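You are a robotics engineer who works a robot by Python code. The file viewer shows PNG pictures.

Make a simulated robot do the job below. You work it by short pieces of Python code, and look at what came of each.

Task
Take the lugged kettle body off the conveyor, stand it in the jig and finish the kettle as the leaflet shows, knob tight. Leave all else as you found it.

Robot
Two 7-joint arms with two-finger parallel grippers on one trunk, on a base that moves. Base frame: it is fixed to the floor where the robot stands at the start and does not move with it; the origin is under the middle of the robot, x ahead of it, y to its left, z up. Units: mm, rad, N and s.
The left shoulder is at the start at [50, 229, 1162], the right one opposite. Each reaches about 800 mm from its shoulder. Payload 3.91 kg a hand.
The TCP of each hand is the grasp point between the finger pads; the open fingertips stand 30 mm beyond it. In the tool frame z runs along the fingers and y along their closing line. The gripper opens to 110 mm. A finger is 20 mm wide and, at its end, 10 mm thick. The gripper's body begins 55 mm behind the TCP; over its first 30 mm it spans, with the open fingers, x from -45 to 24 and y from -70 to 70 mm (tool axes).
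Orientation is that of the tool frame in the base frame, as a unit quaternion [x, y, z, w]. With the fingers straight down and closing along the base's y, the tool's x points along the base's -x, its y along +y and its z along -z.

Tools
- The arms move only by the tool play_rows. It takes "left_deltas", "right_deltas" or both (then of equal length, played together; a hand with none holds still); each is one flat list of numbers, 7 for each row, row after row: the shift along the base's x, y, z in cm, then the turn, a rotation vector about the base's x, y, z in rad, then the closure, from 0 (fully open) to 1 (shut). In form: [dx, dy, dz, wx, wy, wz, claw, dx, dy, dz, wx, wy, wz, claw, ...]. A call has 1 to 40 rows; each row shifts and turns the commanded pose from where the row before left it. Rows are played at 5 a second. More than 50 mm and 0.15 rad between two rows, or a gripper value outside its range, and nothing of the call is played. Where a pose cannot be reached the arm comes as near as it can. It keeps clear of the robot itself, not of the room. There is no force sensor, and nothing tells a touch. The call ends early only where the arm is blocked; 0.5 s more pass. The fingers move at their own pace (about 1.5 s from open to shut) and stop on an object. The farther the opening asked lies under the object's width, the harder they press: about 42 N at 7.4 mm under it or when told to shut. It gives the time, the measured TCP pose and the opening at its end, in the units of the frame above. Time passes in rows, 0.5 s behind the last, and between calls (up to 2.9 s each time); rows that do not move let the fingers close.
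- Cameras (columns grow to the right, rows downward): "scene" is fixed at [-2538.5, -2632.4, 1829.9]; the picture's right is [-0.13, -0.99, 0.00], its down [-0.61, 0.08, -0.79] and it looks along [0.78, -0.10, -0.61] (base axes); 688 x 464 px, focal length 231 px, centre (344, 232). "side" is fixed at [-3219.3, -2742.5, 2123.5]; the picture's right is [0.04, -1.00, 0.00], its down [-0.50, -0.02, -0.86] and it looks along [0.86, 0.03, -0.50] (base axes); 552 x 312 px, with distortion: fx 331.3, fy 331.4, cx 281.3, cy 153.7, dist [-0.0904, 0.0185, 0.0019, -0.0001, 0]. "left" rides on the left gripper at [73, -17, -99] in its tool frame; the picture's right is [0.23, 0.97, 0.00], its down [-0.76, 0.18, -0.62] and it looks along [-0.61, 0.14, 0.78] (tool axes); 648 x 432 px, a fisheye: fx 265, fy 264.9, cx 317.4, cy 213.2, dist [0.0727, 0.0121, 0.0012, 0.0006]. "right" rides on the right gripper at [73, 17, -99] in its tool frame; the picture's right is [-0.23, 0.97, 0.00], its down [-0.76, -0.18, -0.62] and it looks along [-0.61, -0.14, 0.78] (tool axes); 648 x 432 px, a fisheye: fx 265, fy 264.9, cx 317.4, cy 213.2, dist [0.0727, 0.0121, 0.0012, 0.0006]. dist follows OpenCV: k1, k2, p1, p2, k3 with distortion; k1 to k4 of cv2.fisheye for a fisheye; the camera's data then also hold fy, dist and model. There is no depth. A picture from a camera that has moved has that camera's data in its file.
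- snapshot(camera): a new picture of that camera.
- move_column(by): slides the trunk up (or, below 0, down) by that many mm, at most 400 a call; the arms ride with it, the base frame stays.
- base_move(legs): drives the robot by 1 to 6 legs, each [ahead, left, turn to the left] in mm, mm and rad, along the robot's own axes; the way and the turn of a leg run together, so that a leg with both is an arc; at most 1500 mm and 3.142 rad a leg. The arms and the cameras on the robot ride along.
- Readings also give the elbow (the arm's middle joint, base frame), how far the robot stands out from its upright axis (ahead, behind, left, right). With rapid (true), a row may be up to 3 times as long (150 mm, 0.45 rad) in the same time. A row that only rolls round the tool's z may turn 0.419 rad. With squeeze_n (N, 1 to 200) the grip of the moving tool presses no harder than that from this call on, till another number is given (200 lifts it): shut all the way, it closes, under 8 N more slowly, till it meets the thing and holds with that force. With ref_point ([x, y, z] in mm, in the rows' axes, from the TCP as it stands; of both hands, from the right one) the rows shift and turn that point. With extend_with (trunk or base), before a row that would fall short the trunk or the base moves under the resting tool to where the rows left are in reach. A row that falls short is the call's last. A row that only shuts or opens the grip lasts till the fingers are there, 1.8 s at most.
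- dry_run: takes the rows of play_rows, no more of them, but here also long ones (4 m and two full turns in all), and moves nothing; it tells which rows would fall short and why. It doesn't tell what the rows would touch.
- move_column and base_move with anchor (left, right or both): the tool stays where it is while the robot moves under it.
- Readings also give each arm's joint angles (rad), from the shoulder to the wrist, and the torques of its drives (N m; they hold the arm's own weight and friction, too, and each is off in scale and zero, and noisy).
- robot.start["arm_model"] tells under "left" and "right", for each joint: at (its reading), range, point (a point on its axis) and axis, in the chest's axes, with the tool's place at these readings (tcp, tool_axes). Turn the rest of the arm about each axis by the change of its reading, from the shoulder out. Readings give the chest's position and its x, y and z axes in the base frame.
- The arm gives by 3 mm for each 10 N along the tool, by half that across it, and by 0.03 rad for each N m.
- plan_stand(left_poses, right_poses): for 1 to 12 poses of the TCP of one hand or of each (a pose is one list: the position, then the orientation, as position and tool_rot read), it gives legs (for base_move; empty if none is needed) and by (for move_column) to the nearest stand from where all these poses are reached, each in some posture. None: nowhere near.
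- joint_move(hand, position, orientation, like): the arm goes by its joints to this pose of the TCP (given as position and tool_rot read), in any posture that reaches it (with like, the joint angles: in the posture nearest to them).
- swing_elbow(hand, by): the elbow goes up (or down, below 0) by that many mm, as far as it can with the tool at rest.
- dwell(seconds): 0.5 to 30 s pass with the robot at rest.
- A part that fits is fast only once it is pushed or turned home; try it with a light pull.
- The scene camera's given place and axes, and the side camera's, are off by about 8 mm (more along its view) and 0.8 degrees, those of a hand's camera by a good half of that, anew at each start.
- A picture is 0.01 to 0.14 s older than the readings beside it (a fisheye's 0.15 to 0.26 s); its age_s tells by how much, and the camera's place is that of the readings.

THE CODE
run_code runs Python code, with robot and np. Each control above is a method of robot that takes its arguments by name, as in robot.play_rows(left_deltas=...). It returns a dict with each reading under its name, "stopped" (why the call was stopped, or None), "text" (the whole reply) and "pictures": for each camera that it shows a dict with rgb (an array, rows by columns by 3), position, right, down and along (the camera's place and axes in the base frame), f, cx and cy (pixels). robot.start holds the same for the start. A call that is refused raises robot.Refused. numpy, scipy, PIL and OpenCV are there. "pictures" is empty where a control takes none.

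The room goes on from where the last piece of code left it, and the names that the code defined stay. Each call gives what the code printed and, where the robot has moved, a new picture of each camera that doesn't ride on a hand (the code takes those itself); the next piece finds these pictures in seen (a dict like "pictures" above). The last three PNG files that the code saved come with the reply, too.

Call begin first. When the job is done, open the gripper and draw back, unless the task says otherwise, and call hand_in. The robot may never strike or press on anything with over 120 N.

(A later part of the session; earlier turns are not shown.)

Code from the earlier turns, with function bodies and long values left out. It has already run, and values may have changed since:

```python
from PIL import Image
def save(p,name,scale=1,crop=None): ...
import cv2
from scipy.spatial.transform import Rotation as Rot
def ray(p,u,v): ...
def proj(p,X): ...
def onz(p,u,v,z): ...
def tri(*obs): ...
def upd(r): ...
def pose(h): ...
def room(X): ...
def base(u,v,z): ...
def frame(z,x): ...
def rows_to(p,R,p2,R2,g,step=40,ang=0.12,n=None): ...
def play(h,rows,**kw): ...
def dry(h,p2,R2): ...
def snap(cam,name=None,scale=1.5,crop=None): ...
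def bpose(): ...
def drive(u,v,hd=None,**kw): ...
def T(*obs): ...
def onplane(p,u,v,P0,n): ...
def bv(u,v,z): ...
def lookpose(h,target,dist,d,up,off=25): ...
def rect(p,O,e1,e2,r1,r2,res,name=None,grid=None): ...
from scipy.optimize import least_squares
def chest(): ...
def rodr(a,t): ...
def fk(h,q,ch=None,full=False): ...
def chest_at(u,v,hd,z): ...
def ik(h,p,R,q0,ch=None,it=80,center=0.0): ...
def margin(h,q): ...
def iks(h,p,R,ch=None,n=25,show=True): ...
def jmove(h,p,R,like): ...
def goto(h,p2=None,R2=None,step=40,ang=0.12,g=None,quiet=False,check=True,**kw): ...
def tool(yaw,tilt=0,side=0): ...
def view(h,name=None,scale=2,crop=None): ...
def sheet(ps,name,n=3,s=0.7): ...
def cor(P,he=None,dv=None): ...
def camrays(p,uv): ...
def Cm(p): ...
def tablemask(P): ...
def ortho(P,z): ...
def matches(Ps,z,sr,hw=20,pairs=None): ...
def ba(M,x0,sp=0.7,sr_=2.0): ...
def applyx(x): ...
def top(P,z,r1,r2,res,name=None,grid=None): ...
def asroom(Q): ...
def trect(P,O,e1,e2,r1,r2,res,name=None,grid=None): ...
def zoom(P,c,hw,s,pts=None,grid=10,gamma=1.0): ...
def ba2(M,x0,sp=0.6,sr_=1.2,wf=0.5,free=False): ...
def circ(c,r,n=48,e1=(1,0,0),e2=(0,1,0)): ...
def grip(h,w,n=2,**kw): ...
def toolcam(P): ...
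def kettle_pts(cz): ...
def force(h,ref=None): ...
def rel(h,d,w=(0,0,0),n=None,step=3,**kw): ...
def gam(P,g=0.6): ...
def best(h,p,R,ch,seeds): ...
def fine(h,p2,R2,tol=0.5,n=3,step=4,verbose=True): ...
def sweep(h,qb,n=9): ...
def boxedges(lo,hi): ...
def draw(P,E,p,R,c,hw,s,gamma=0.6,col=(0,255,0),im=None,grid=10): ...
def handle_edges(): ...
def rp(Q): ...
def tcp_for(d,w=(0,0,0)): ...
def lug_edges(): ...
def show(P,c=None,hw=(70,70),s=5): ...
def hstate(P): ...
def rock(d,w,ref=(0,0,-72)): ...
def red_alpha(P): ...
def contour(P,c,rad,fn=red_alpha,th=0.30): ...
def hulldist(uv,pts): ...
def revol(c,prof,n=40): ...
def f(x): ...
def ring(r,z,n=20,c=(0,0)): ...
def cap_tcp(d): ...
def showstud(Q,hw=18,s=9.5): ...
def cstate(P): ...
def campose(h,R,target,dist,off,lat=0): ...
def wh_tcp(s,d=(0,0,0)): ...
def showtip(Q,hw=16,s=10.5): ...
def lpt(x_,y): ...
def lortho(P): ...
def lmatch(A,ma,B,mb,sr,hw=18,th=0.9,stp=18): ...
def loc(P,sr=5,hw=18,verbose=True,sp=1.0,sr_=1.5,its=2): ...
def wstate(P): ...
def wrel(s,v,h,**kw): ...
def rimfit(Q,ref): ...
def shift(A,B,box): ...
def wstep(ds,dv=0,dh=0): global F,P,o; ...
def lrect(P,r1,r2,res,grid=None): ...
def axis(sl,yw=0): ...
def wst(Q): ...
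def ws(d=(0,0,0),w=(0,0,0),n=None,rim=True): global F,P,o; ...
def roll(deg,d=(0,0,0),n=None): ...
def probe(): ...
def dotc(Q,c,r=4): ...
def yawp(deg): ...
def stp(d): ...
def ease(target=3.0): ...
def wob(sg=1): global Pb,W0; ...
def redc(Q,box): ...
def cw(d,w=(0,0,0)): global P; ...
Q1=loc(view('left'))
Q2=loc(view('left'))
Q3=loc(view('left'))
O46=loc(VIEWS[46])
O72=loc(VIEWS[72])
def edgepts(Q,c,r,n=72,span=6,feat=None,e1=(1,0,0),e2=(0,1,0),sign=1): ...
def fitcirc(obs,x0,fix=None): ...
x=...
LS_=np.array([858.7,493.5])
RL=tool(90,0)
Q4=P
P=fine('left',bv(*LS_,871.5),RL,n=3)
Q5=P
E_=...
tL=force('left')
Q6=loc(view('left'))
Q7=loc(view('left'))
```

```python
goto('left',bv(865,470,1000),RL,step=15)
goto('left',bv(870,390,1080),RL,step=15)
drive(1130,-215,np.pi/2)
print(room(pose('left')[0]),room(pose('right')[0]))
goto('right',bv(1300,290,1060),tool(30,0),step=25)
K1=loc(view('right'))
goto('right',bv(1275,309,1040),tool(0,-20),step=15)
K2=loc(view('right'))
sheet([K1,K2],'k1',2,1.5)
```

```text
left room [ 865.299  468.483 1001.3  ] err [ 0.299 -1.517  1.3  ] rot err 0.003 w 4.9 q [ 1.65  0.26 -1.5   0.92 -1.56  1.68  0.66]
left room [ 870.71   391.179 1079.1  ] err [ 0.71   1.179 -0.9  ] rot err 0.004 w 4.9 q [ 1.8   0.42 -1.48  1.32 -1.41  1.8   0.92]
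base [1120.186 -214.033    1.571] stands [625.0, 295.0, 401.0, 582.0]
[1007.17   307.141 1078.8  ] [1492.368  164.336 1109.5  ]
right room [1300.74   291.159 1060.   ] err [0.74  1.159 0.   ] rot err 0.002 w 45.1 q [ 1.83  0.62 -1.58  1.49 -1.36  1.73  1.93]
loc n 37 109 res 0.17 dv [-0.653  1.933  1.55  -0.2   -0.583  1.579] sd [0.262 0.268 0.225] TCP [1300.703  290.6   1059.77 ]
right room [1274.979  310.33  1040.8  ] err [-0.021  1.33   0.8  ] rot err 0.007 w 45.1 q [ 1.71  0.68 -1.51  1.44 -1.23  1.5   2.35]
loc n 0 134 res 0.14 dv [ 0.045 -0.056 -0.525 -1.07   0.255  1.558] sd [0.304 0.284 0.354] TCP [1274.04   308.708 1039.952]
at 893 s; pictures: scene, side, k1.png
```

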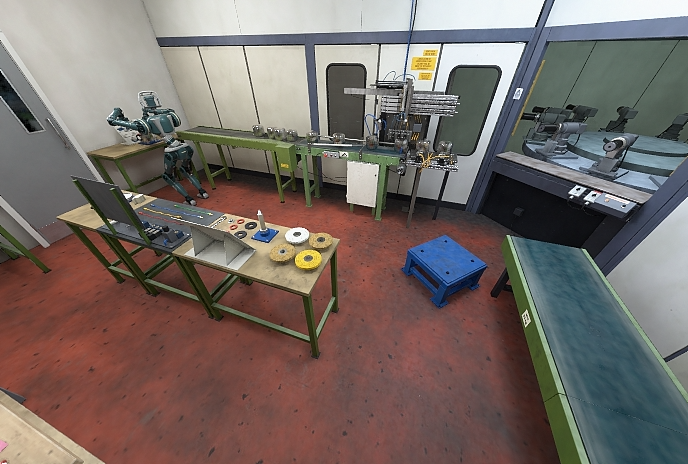

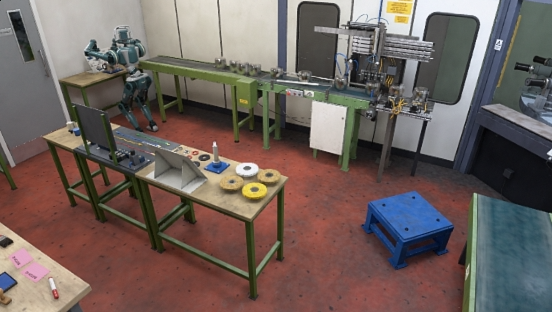

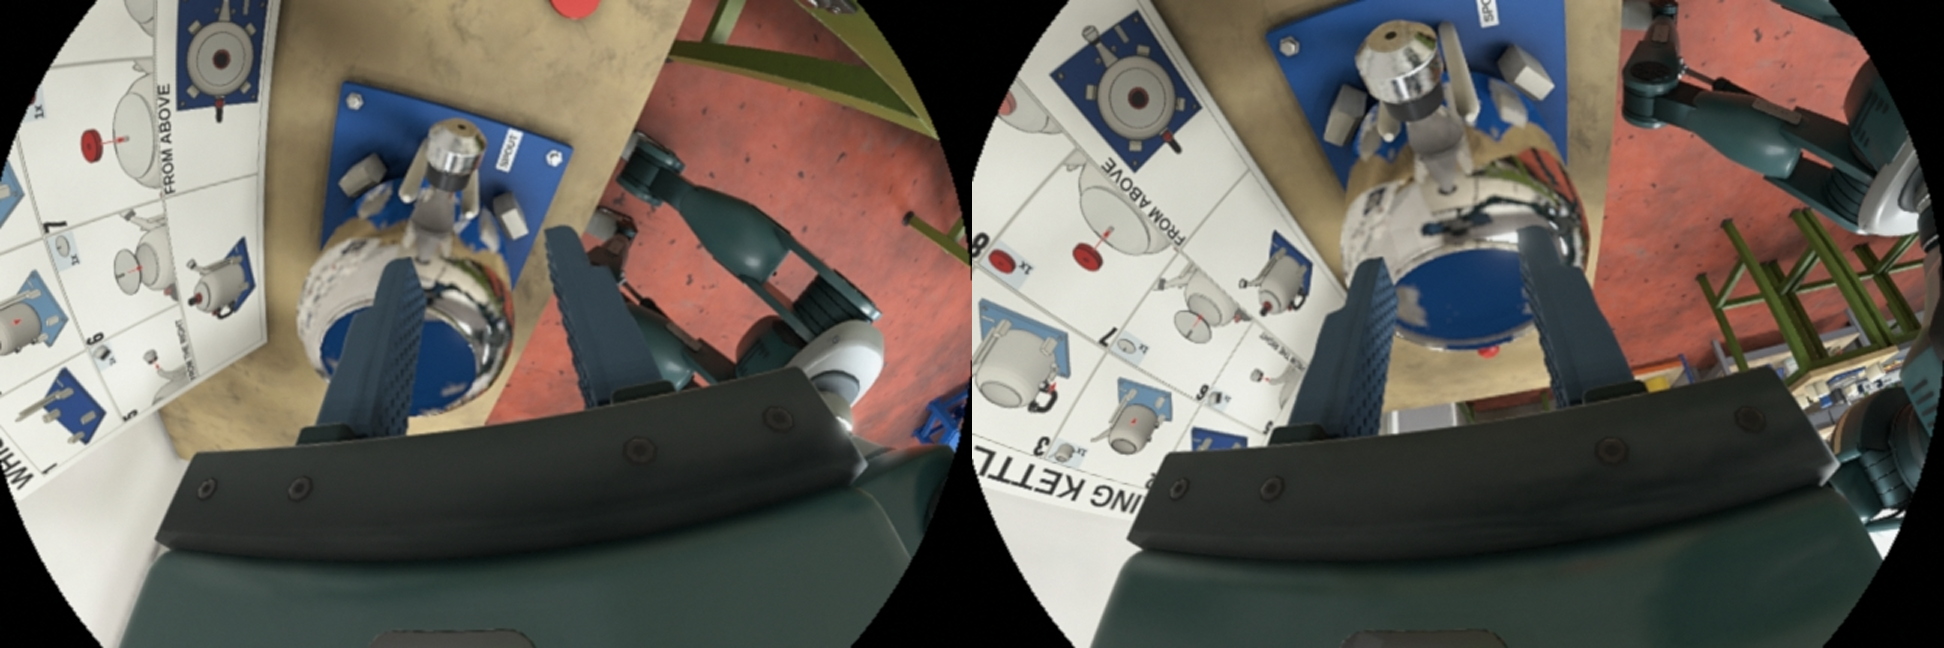

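```python
goto('left',bv(920,300,1080),RL,step=20)
goto('right',bv(1260,309,1070),tool(0,0),step=15)
goto('right',bv(1165,309,1050),tool(0,0),step=20)
K1=loc(view('right'))
goto('right',bv(1190,285,1050),tool(90,0),step=20,ang=0.15)
K2=loc(view('right'))
sheet([top(Q,982.3,(1120,1260),(240,380),6,grid=10) for Q in (K1,K2)],'k1',2,1)
```

```text
left room [ 920.417  298.956 1079.7  ] err [ 0.417 -1.044 -0.3  ] rot err 0.006 w 4.9 q [ 1.8   0.64 -1.47  1.42 -1.42  1.83  0.81]
right room [1261.363  305.831 1069.   ] err [ 1.363 -3.169 -1.   ] rot err 0.007 w 45.1 q [ 1.88  0.48 -1.64  1.36 -1.32  1.7   2.46]
right room [1164.203  310.351 1050.2  ] err [-0.797  1.351  0.2  ] rot err 0.003 w 45.1 q [ 1.83  0.23 -1.64  1.21 -1.32  1.65  2.56]
loc n 1 125 res 0.19 dv [-0.67   0.224 -0.089 -0.732  0.126  1.411] sd [0.308 0.29  0.326] TCP [1164.508  310.47  1050.33 ]
right room [1190.333  283.888 1049.7  ] err [ 0.333 -1.112 -0.3  ] rot err 0.005 w 45.1 q [ 1.78  0.36 -1.54  1.41 -1.39  1.7   1.06]
loc n 143 0 res 0.14 dv [ 0.81  -0.332  1.323 -0.123 -1.286  1.002] sd [0.318 0.294 0.133] TCP [1189.641  284.607 1050.61 ]
at 900 s; pictures: scene, side, k1.png
```

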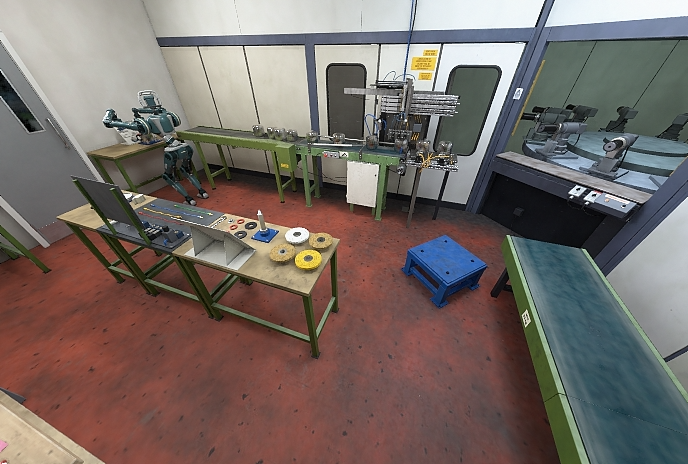

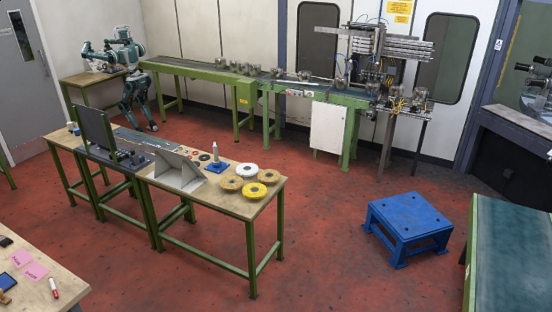

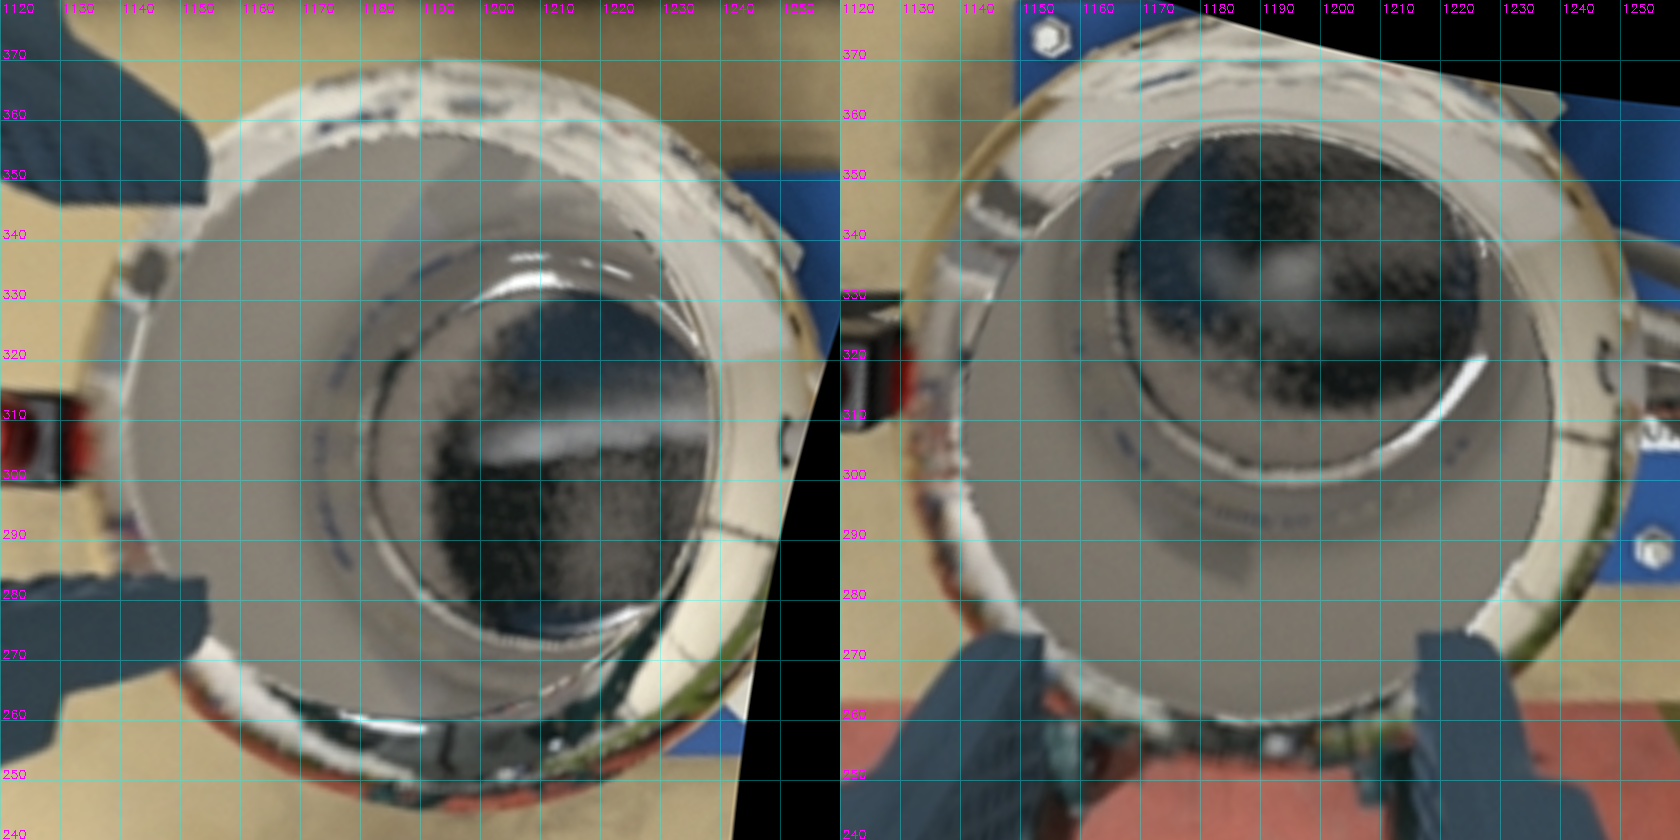

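```python
KC=np.array([1189.6,309.0])
goto('right',bv(1300,270,1080),tool(40,0),step=25,ang=0.15)
goto('right',bv(1420,265,1070),tool(0,-20),step=25,ang=0.15,g=0.0)
goto('right',bv(1400,265,1020),tool(-8,-58),step=20,ang=0.1)
goto('left',bv(1100,300,1090),RL,step=20)
goto('left',bv(*KC,1075),RL,step=12)
S1=loc(view('right'));P=loc(view('left'))
sheet([S1,P],'k1',2,1.5)
```

```text
right room [1298.726  271.536 1080.6  ] err [-1.274  1.536  0.6  ] rot err 0.002 w 45.1 q [ 1.86  0.65 -1.56  1.56 -1.33  1.76  1.8 ]
right room [1420.338  264.712 1069.6  ] err [ 0.338 -0.288 -0.4  ] rot err 0.004 w 110.0 q [ 1.79  1.05 -1.52  1.55 -1.16  1.63  2.13]
right room [1400.344  264.089 1020.1  ] err [ 0.344 -0.911  0.1  ] rot err 0.004 w 110.0 q [ 1.41  1.24 -1.42  1.57 -0.67  1.18  1.84]
left room [1099.754  299.468 1087.9  ] err [-0.246 -0.532 -2.1  ] rot err 0.003 w 4.9 q [ 1.8   0.18 -1.46  1.18 -1.41  1.79  1.03]
left room [1189.153  309.296 1076.8  ] err [-0.447  0.296  1.8  ] rot err 0.007 w 4.9 q [ 1.8  -0.14 -1.49  0.82 -1.44  1.77  0.98]
loc n 1 78 res 0.16 dv [ 0.394 -0.326  0.581 -0.507 -0.589  0.394] sd [0.379 0.472 0.399] TCP [1399.005  265.005 1019.596]
loc n 164 0 res 0.12 dv [ 0.748  0.157  0.137  0.59  -0.151  1.281] sd [0.389 0.339 0.151] TCP [1189.015  309.804 1076.671]
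at 911 s; pictures: scene, side, k1.png
```

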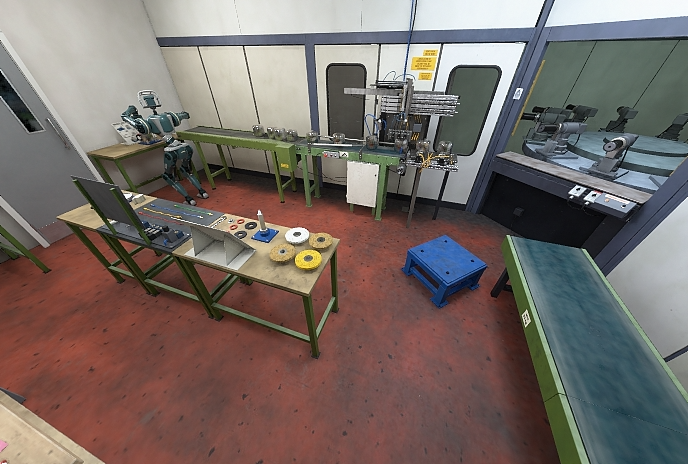

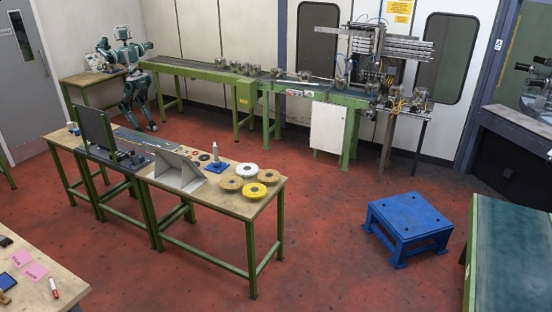

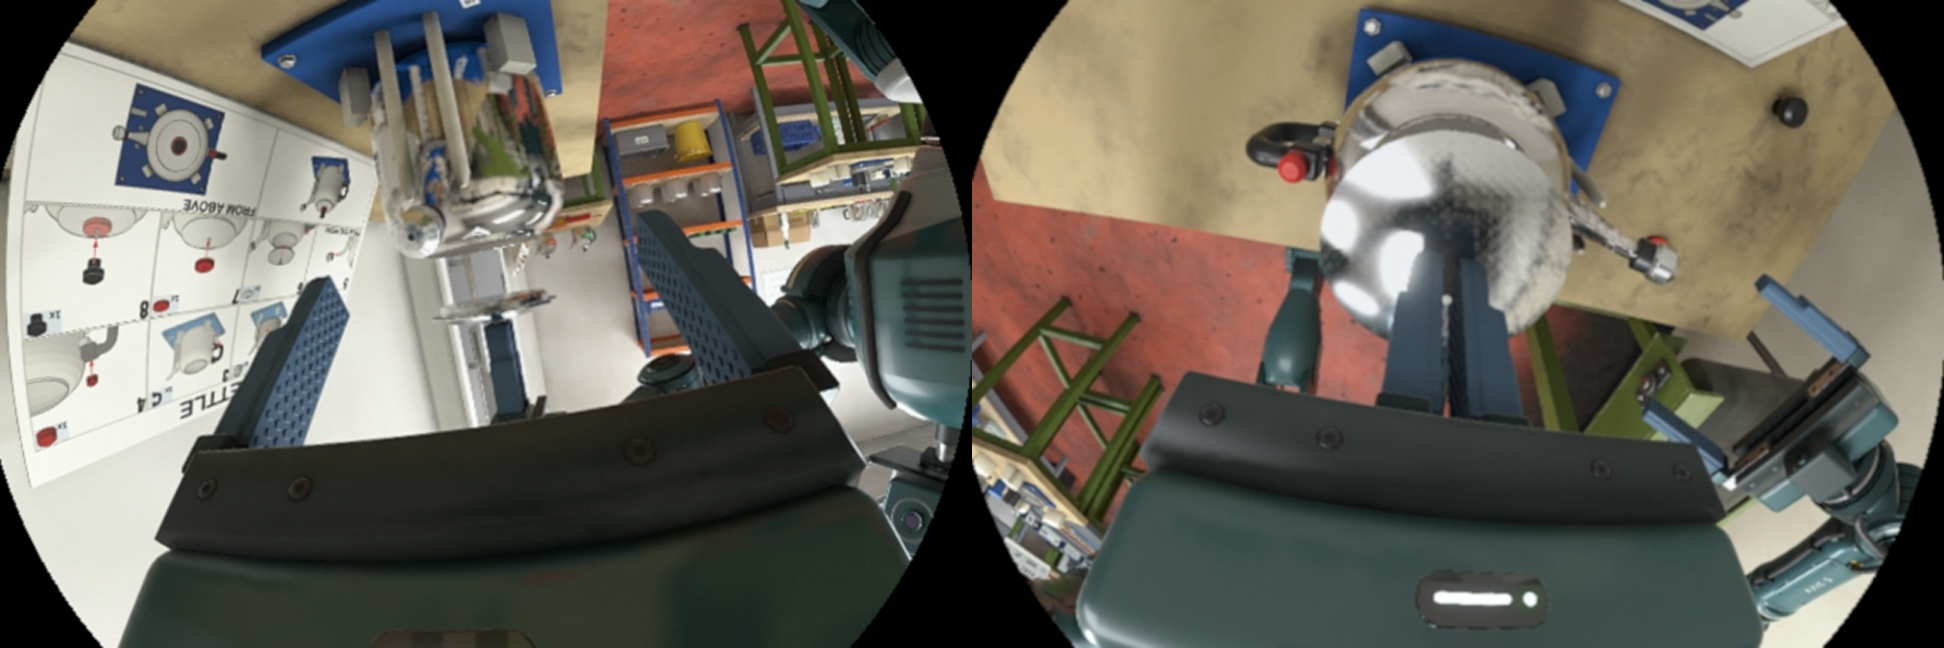

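```python
def side(Q,c,r1,r2,res=8,grid=10):
    d=room(Q['position'])[:2]-np.array(c);d/=np.linalg.norm(d);e1=np.array([-d[1],d[0],0])
    return rect(Q,(c[0],c[1],0),e1,(0,0,1),r1,r2,res,None,grid)
Image.fromarray(side(S1,KC,(-70,70),(955,1075),9)).save('k1.png')
for Q in (Q6,Q7):
    pt,Rt=Q['true'];x=np.r_[room(pt)+[0,0,-42],53.5]
    for it in range(2):
        E=edgepts(Q,x[:3],x[3],span=3);E=E[(E[:,2]>3)&~((E[:,1]>185)&(np.abs(E[:,0]-320)<45))];x,e=fitcirc([(Q,E)],x,fix={3:53.5})
    print(x,e,'tool',Rt.inv().apply(bv(*x[:3])-pt),'rel room',x[:3]-room(pt))
```

```text
[859.55  493.553 829.539  53.5  ] 0.288006222765291 tool [-0.121  0.036 41.736] rel room [  0.128   0.089 -41.736]
[859.386 494.032 871.324  53.5  ] 0.24095615492133685 tool [-0.441  0.193 42.106] rel room [  0.269  -0.24  -42.107]
at 911 s; pictures: k1.png
```

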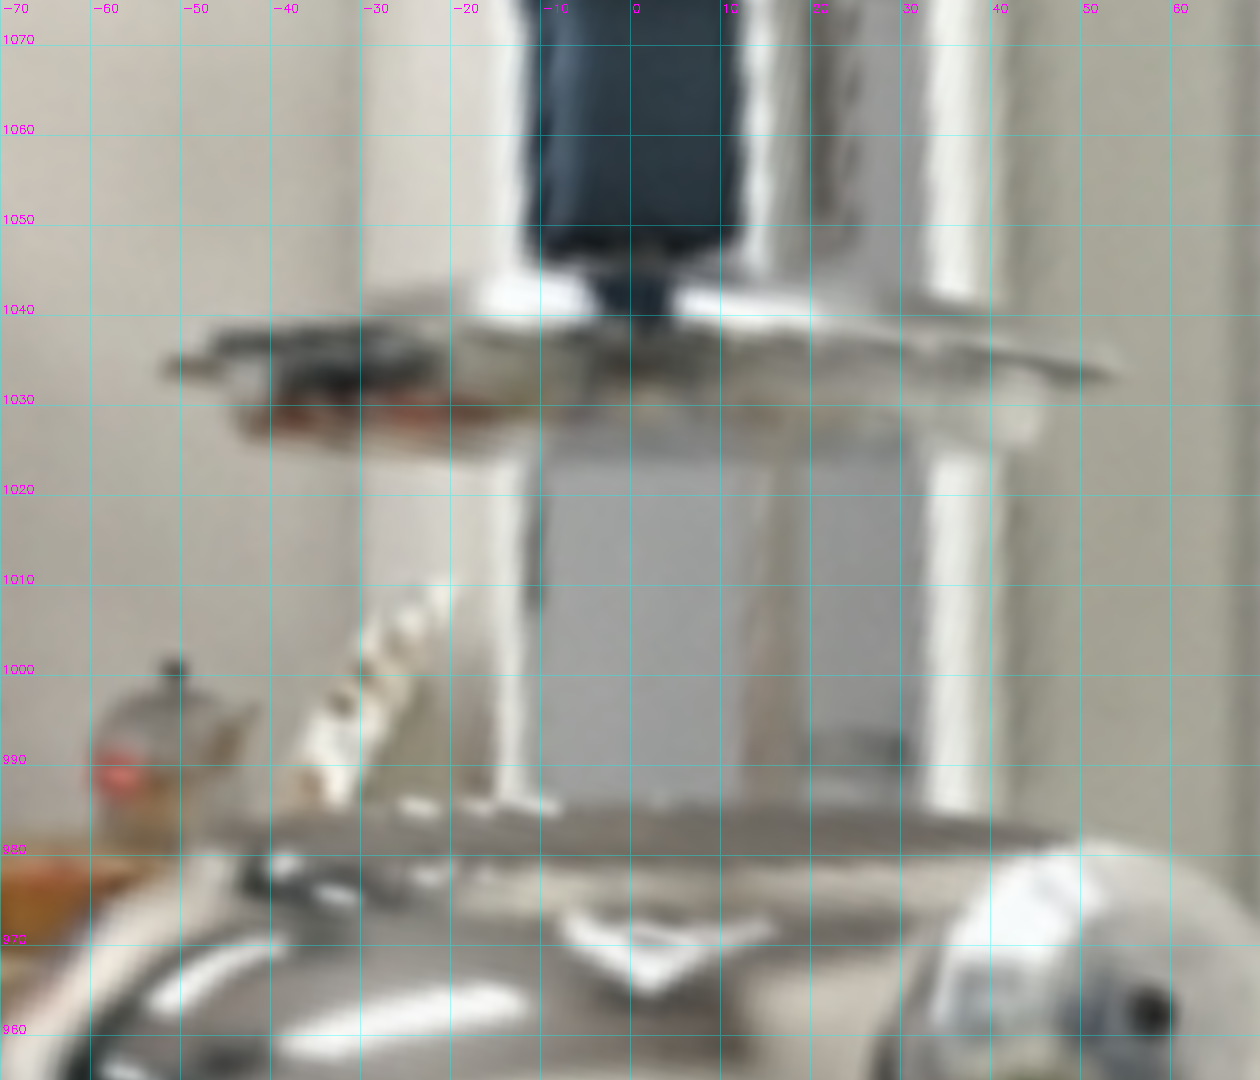

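```python
goto('left',bv(*KC,1048),RL,step=8)
P=fine('left',bv(KC[0]-0.2,KC[1]+0.1,1040),RL,n=3,tol=0.4)
rel('left',(0,0,-2),step=2)
tL=force('left')
def dn(d,w=(0,0,0),h='left',ref=None,**kw):
    global P,Fl
    rel(h,d,w,step=1.5,**kw);Fl=force(h,tL if ref is None else ref);P=loc(view(h),verbose=False);R_=P['true'][1]
    print('TCP',np.round(room(P['true'][0]),1),'tilt',np.round(room(R_.apply([0,0,1]))[:2]*1000),'F',Fl,'t567',np.round((force(h)-(tL if ref is None else ref))[4:],2));return P
for k in range(12):
    e=KC+[-0.2,0.1]-room(P['true'][0])[:2]
    dn((*(np.clip(e*0.5,-0.5,0.5) if Fl[2]<2 else (0,0)),-2) if k else (0,0,-2))
    if Fl[2]>5: break
S2=loc(view('right'))
Image.fromarray(side(S2,KC,(-70,70),(955,1035),9)).save('k1.png')
```

```text
left room [1190.808  309.333 1047.8  ] err [ 1.208  0.333 -0.2  ] rot err 0.005 w 4.9 q [ 1.75 -0.12 -1.51  0.86 -1.46  1.72  1.  ]
  fine [1189.867  311.    1046.899] d [-0.467 -1.9   -6.899] w [ 0.263 -3.256 -1.309] dv [ 0.6  0.5 -0.   1.  -0.2 -0.3]
  fine [1189.374  308.276 1041.285] d [ 0.026  0.824 -1.285] w [-4.64   3.774 -1.108] dv [ 0.5 -0.7 -0.1 -0.2 -0.3  1.7]
  fine [1189.298  309.756 1039.761] d [ 0.102 -0.656  0.239] w [ 8.479 -2.042 -1.2  ] dv [ 0.3 -1.1 -0.7 -0.3 -0.7  0.6]
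  fine [1189.292  308.544 1039.544] d [0.108 0.556 0.456] w [-3.183  4.375 -1.262] dv [ 0.6  0.6  0.9  0.8 -0.2 -0. ]
TCP [1188.5  308.4 1036. ] tilt [4. 2.] F [-0.4 -0.1 -0. ] t567 [0.03 0.04 0.02]
TCP [1189.4  309.5 1034.1] tilt [4. 2.] F [-1.3 -1.   0.2] t567 [0.03 0.   0.01]
TCP [1189.7  309.4 1032.1] tilt [4. 3.] F [-0.3  0.5 -0.1] t567 [0.04 0.04 0.03]
TCP [1189.6  308.8 1029.3] tilt [4. 2.] F [-0.9 -0.3  0.1] t567 [0.11 0.02 0.02]
TCP [1189.8  308.7 1027.5] tilt [4. 3.] F [-0.4 -0.3 -0.1] t567 [ 0.05  0.02 -0.02]
TCP [1189.6  308.8 1025.8] tilt [4. 3.] F [-0.7 -0.6  0.1] t567 [0.08 0.04 0.01]
TCP [1189.7  308.8 1025.6] tilt [4. 4.] F [-0.7 -0.5  2.6] t567 [ 0.11  0.13 -0.01]
TCP [1189.8  309.2 1024.4] tilt [5. 3.] F [-0.8 -1.9  8.3] t567 [-0.26 -0.03  0.01]
loc n 1 82 res 0.14 dv [ 0.375 -0.391  0.594 -0.458 -0.577  0.408] sd [0.376 0.467 0.396] TCP [1399.015  264.488 1019.828]
at 927 s; pictures: scene, side, k1.png
```

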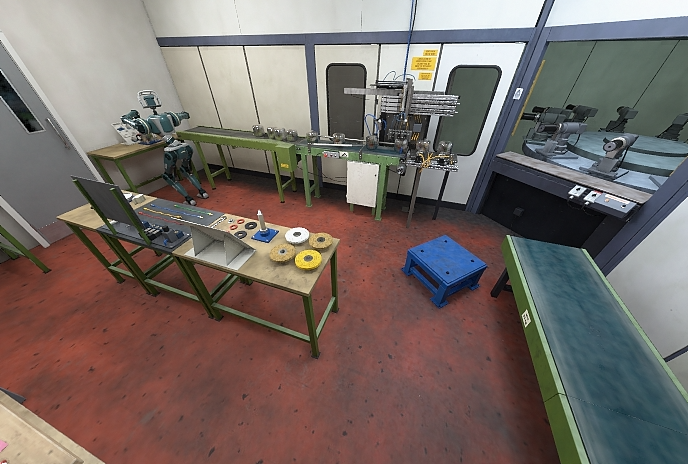

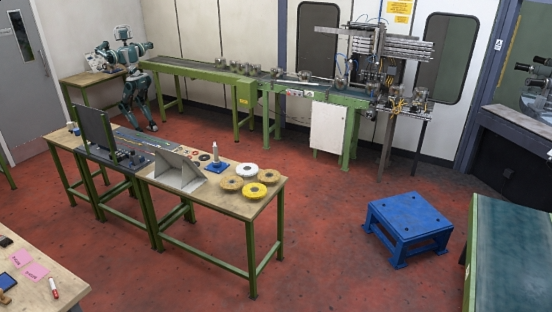

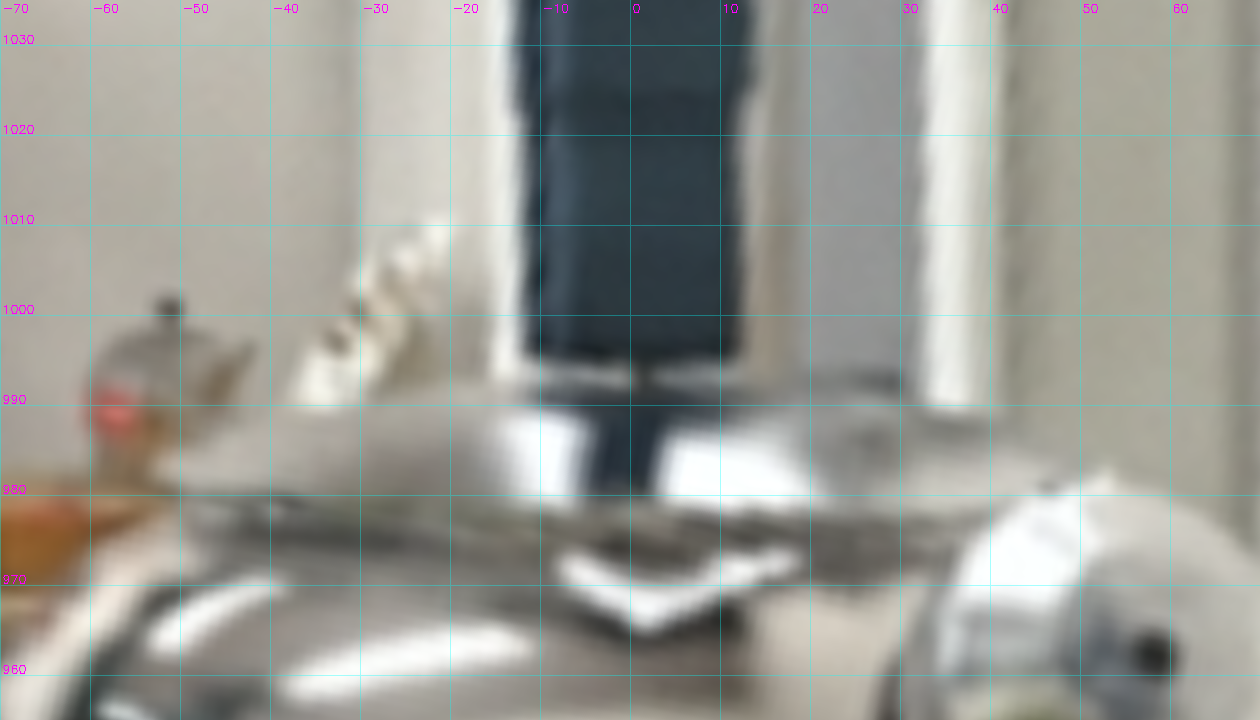

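```python
for k in range(6):
    dn((0,0,-1.3))
    if Fl[2]>19: break
upd(robot.dwell(seconds=1.0))
for k in range(8):
    if Fl[2]<2.5: break
    dn((0,0,float(np.clip((Fl[2]-1)*0.22,0.7,2.5))))
S3=loc(view('right'),verbose=False)
sheet([side(S2,KC,(-70,70),(955,1015),7),side(S3,KC,(-70,70),(955,1015),7)],'k1',2,1)
```

```text
TCP [1190.2  309.3 1023.3] tilt [4. 4.] F [-0.8 -2.5  7.8] t567 [-0.39 -0.07  0.01]
TCP [1190.   309.5 1022.4] tilt [4. 3.] F [-0.6 -1.7  8. ] t567 [-0.25 -0.09  0.01]
TCP [1189.9  309.6 1022.2] tilt [4. 3.] F [-1.5 -3.4 10. ] t567 [-0.34 -0.09  0.01]
TCP [1190.   309.5 1022.2] tilt [4. 5.] F [-0.8  0.3 15.1] t567 [0.26 0.04 0.05]
TCP [1190.1  309.4 1022.1] tilt [4. 6.] F [-1.1 -0.2 16.8] t567 [0.27 0.04 0.04]
TCP [1190.1  309.4 1022.1] tilt [4. 6.] F [-1.5 -3.  18.9] t567 [-0.13 -0.11 -0.02]
TCP [1189.8  309.4 1022.2] tilt [4. 6.] F [ 1.5  2.5 12.8] t567 [ 0.32  0.42 -0.01]
TCP [1189.4  309.8 1022.5] tilt [3. 5.] F [-1.1  0.5  9.1] t567 [0.35 0.09 0.02]
TCP [1189.4  309.7 1022.5] tilt [2. 5.] F [-0.2  2.7  4.1] t567 [0.6  0.22 0.07]
TCP [1189.5  309.5 1022.5] tilt [2. 5.] F [-0.3  3.   1.3] t567 [0.72 0.21 0.06]
at 938 s; pictures: scene, side, k1.png
```

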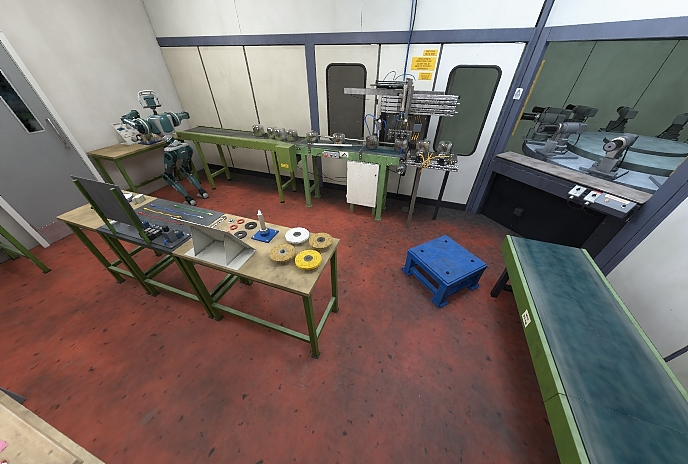

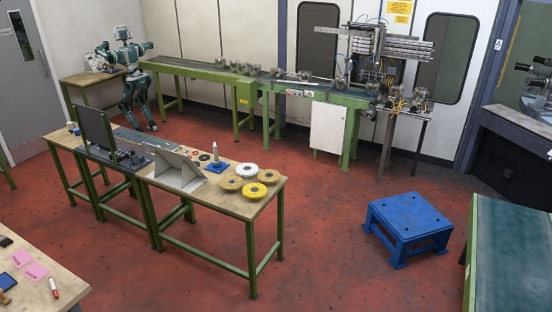

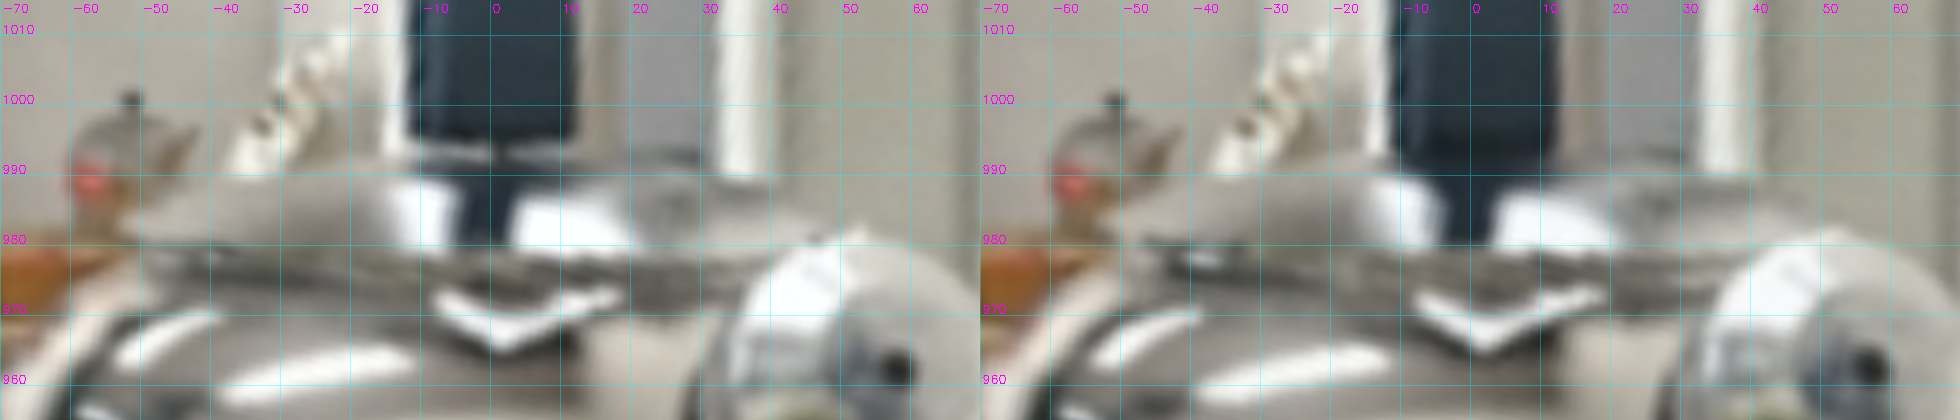

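```python
print('lid edge',shift(S2,S3,(352,160,372,172)),'dot',shift(S2,S3,(276,146,290,158)))
lidpx=proj(S3,bv(KC[0]-10,KC[1]-50,984))[0];print(lidpx)
S=S3
for k in range(6):
    dn((0,0,0.5))
    S=loc(view('right'),verbose=False)
    print('    lid',shift(S3,S,(325,163,360,175)),'dot',shift(S3,S,(276,146,290,158)),'body',shift(S3,S,(355,120,380,150)))
    if Fl[2]<-2.5: break
sheet([side(S3,KC,(-70,70),(955,1015),7),side(S,KC,(-70,70),(955,1015),7)],'k1',2,1)
```

```text
lid edge (array([0.  , 0.17]), 0.98) dot (array([1.  , 0.17]), 0.89)
[362.493 157.818]
TCP [1189.5  309.5 1022.5] tilt [2. 5.] F [-0.7  2.   2.8] t567 [0.69 0.27 0.06]
    lid (array([0., 0.]), 1.0) dot (array([0.17, 0.  ]), 0.99) body (array([0., 0.]), 1.0)
TCP [1189.5  309.7 1022.5] tilt [2. 3.] F [-0.3  1.2 -0.7] t567 [0.3  0.13 0.04]
    lid (array([-0.17,  0.  ]), 1.0) dot (array([-0.17,  0.  ]), 0.99) body (array([0., 0.]), 1.0)
TCP [1189.5  309.6 1022.5] tilt [2. 3.] F [-0.5  0.7 -0.3] t567 [0.18 0.1  0.05]
    lid (array([-0.17,  0.17]), 0.99) dot (array([-0.17,  0.  ]), 0.99) body (array([0., 0.]), 0.99)
TCP [1189.5  309.7 1022.5] tilt [2. 2.] F [-0.8 -0.2 -3.3] t567 [ 0.01 -0.01  0.02]
    lid (array([-0.17,  0.17]), 0.99) dot (array([-0.17,  0.  ]), 0.99) body (array([0., 0.]), 1.0)
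at 944 s; pictures: scene, side, k1.png
```

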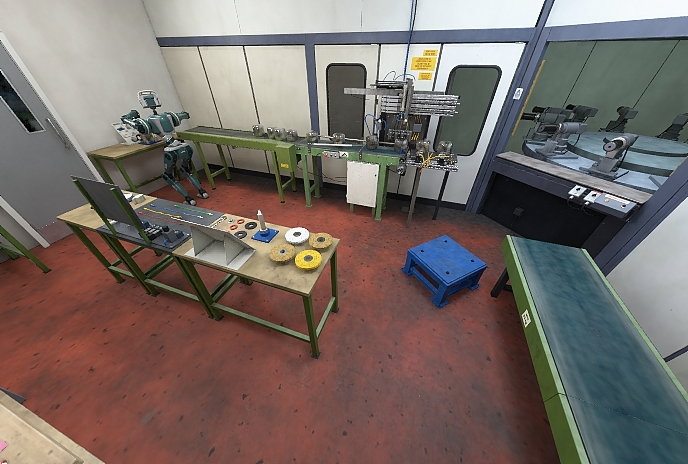

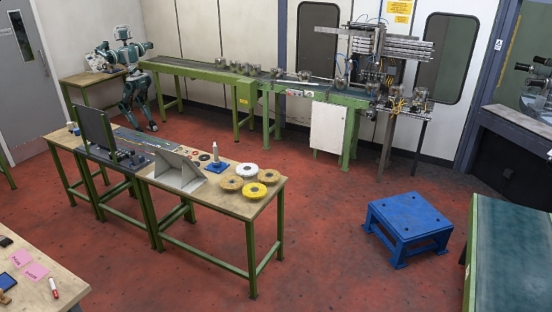

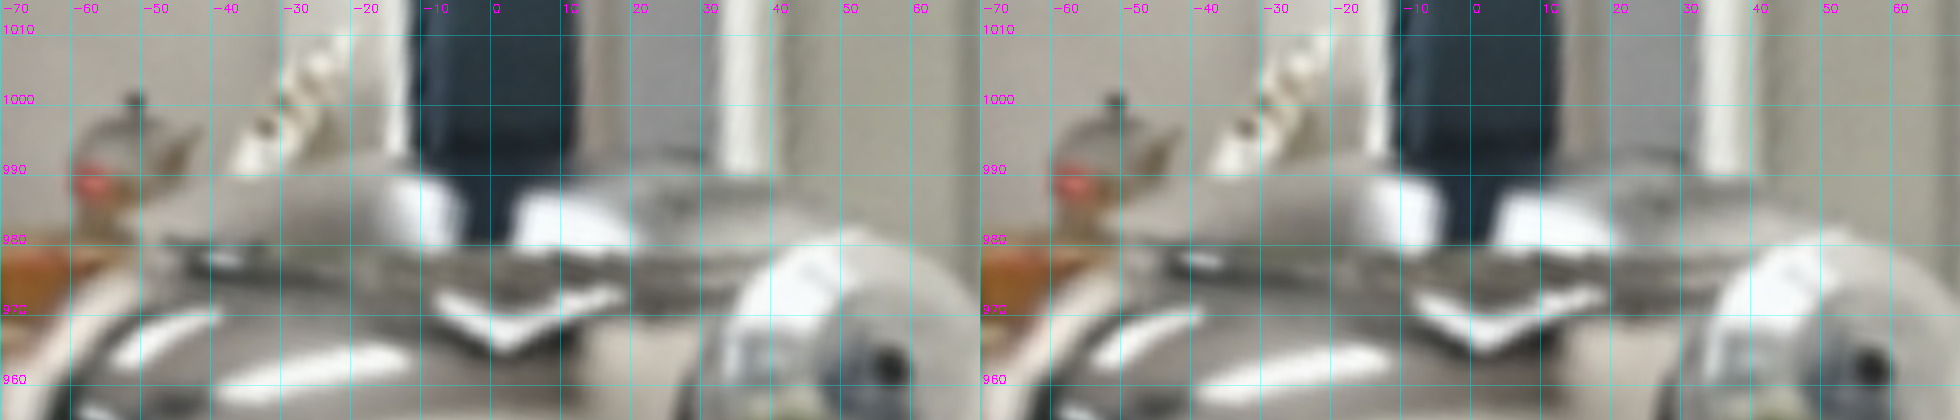

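```python
for k in range(3):
    dn((0,0,0.5))
    S=loc(view('right'),verbose=False)
    print('    lid',shift(S3,S,(325,163,360,175)),'dot',shift(S3,S,(276,146,290,158)),'body',shift(S3,S,(355,120,380,150)))
    if room(P['true'][0])[2]>1023.2: break
sheet([side(S3,KC,(-70,70),(955,1015),7),side(S,KC,(-70,70),(955,1015),7)],'k1',2,1)
```

```text
TCP [1189.3  309.7 1022.5] tilt [3. 2.] F [-0.8 -0.9 -3.2] t567 [-0.08 -0.01  0.  ]
    lid (array([-0.17,  0.17]), 0.99) dot (array([-0.17,  0.  ]), 0.99) body (array([0., 0.]), 0.99)
TCP [1189.3  309.7 1022.5] tilt [3. 2.] F [-0.9 -0.8 -3.4] t567 [-0.07 -0.01  0.01]
    lid (array([-0.17,  0.17]), 0.99) dot (array([-0.17,  0.  ]), 0.98) body (array([0., 0.]), 0.99)
TCP [1189.2  310.  1022.7] tilt [4. 2.] F [-1.2 -0.5 -7. ] t567 [0.05 0.03 0.  ]
    lid (array([-0.17,  0.33]), 0.99) dot (array([-1. ,  1.5]), 0.94) body (array([0.  , 0.17]), 0.98)
at 948 s; pictures: scene, side, k1.png
```

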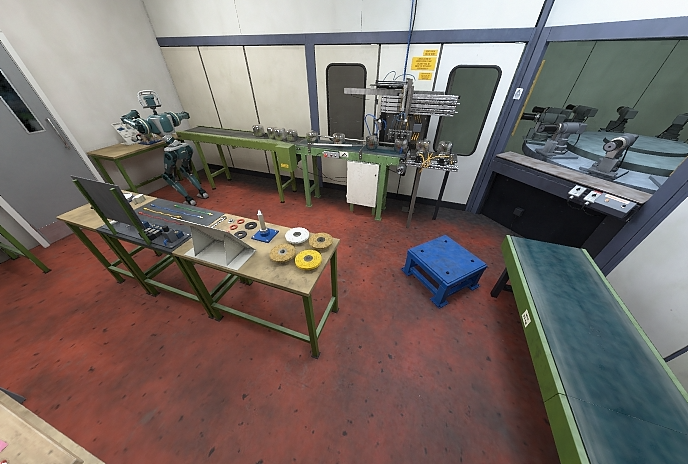

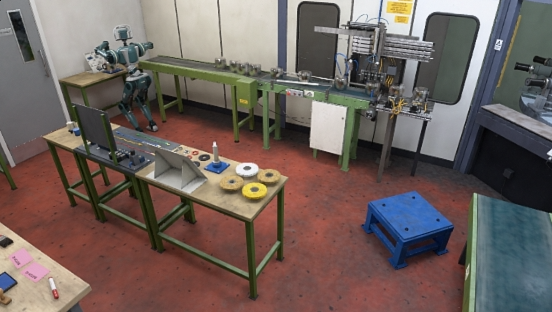

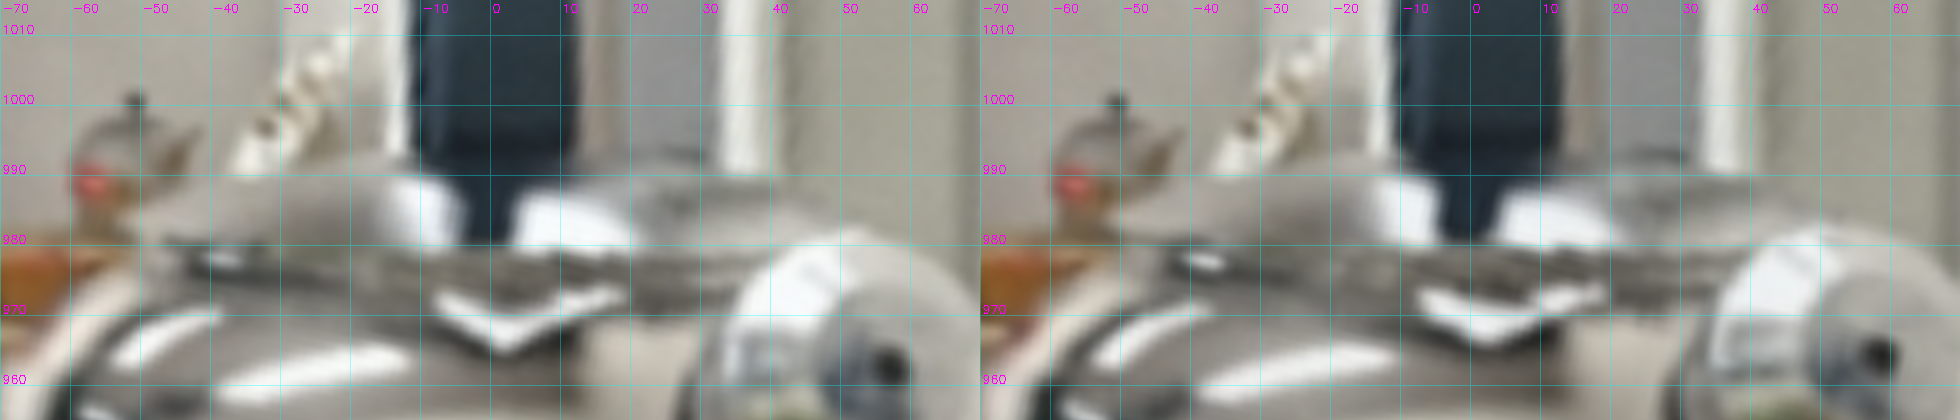

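```python
dn((0,0,-1.5));dn((0,0,-1.5));dn((0,0,-1.5))
S=loc(view('right'),verbose=False)
print('    lid',shift(S3,S,(325,163,360,175)),'dot',shift(S3,S,(276,146,290,158)),'body',shift(S3,S,(355,120,380,150)))
dn((0,0,1.0))
grip('left',30,3)
rel('left',(0,0,35),step=6)
L1=loc(view('left'))
goto('left',bv(1100,300,1070),tool(150,0),step=20)
L2=loc(view('left'))
goto('left',bv(950,280,1070),tool(120,0),step=25)
S4=loc(view('right'))
sheet([side(S3,KC,(-70,70),(955,1025),7),side(S4,KC,(-70,70),(955,1025),7)],'k1',2,1)
```

```text
TCP [1189.6  310.3 1022.7] tilt [4. 3.] F [-1.3 -1.2 -4.3] t567 [-0.03  0.12  0.  ]
TCP [1189.5  309.2 1022.7] tilt [6. 6.] F [1.  1.8 2.2] t567 [0.28 0.53 0.03]
TCP [1190.2  309.6 1022.5] tilt [4. 5.] F [0.4 0.8 4.5] t567 [0.19 0.47 0.01]
    lid (array([-0.17,  0.17]), 0.99) dot (array([-1.17,  0.33]), 0.95) body (array([-0.33,  0.  ]), 0.99)
TCP [1190.   309.6 1022.5] tilt [4. 5.] F [0.9 1.5 4.4] t567 [0.19 0.46 0.02]
left width 29.8
loc n 153 0 res 0.13 dv [-0.301  0.149 -0.202  0.867  1.044 -1.069] sd [0.369 0.317 0.149] TCP [1189.16   308.835 1055.885]
left room [1100.752  302.639 1069.6  ] err [ 0.752  2.639 -0.4  ] rot err 0.007 w 29.9 q [ 1.8   0.19 -1.52  1.21 -1.4   1.73  2.09]
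loc n 50 105 res 0.16 dv [-1.121  1.373  0.056 -0.347 -0.271 -0.527] sd [0.26  0.276 0.198] TCP [1100.283  301.391 1068.764]
left room [ 948.638  279.998 1069.9  ] err [-1.362 -0.002 -0.1  ] rot err 0.005 w 29.9 q [ 1.78  0.64 -1.48  1.54 -1.41  1.79  1.46]
loc n 1 80 res 0.13 dv [ 0.36  -0.35   0.554 -0.48  -0.532  0.342] sd [0.378 0.476 0.397] TCP [1399.031  264.879 1019.569]
at 960 s; pictures: scene, side, k1.png
```

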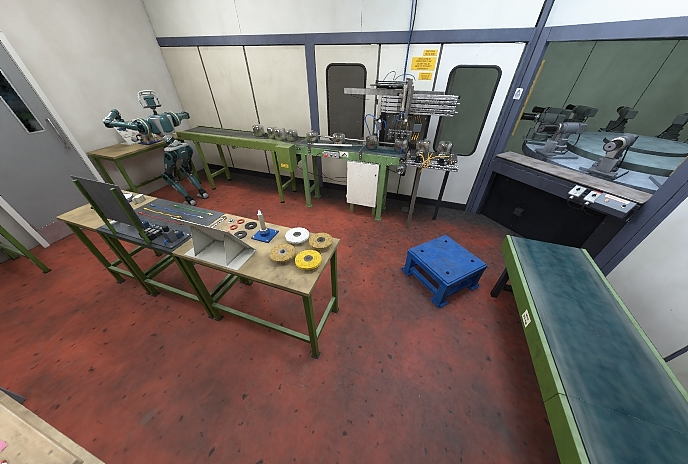

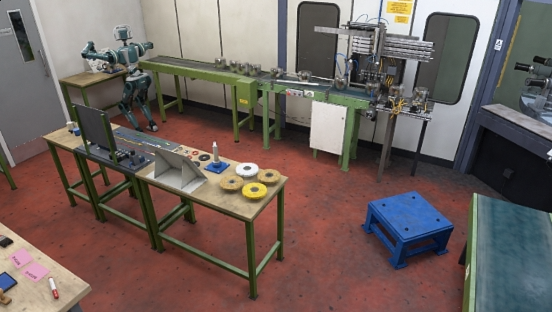

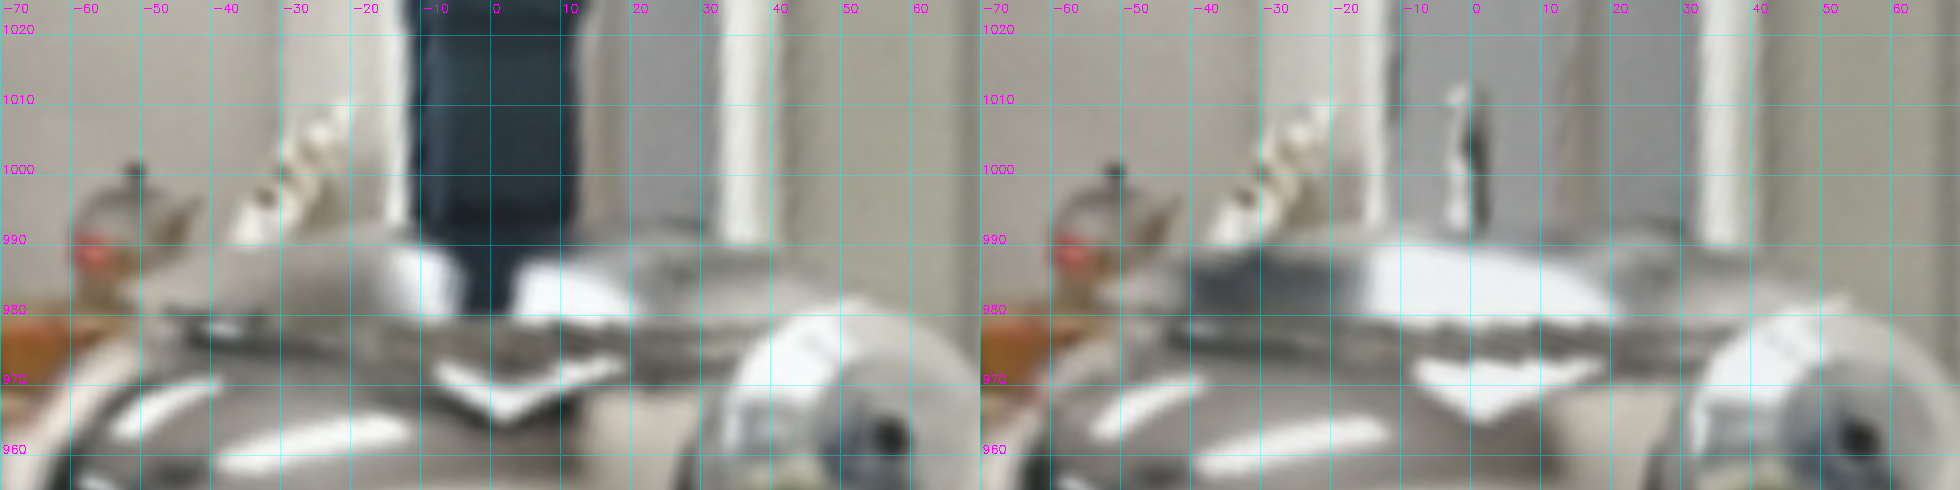

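```python
goto('right',bv(1430,255,1050),tool(0,-20),step=20,ang=0.12,g=0.45)
goto('right',bv(1425,250,930),tool(0,0),step=20,ang=0.12)
W1=loc(view('right'))
goto('right',bv(1430,245,900),tool(60,0),step=20,ang=0.15)
W2=loc(view('right'))
goto('right',bv(1432,256,890),tool(10,-25),step=20,ang=0.15)
W3=loc(view('right'))
sheet([zoom(Q,proj(Q,bv(1427,256,826))[0],(55,55),6,gamma=0.9) for Q in (W1,W2,W3)],'w1',3,1)
```

```text
right room [1430.841  253.617 1048.6  ] err [ 0.841 -1.383 -1.4  ] rot err 0.008 w 60.7 q [ 1.71  1.11 -1.49  1.6  -1.19  1.6   2.11]
right room [1422.383  252.449  929.3  ] err [-2.617  2.449 -0.7  ] rot err 0.011 w 60.7 q [ 1.59  1.02 -1.64  1.74 -1.57  1.51  2.29]
loc n 137 7 res 0.13 dv [ 1.125  0.645  0.48  -0.325 -1.288 -0.206] sd [0.152 0.136 0.199] TCP [1422.679  250.762  929.995]
right room [1431.152  243.509  899.2  ] err [ 1.152 -1.491 -0.8  ] rot err 0.005 w 60.7 q [ 1.56  1.05 -1.69  1.76 -1.61  1.45  1.23]
loc n 63 0 res 0.21 dv [-0.534  1.019  1.818  0.235 -0.308 -0.412] sd [0.142 0.164 0.147] TCP [1431.654  242.403  901.08 ]
right room [1433.4    255.663  892.2  ] err [ 1.4   -0.337  2.2  ] rot err 0.004 w 60.7 q [ 1.42  1.09 -1.58  1.52 -1.2   1.33  1.74]
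loc n 78 15 res 0.18 dv [-0.092 -0.342  0.874 -0.747  0.746  0.1  ] sd [0.154 0.139 0.168] TCP [1433.161  256.254  892.01 ]
at 968 s; pictures: scene, side, w1.png
```

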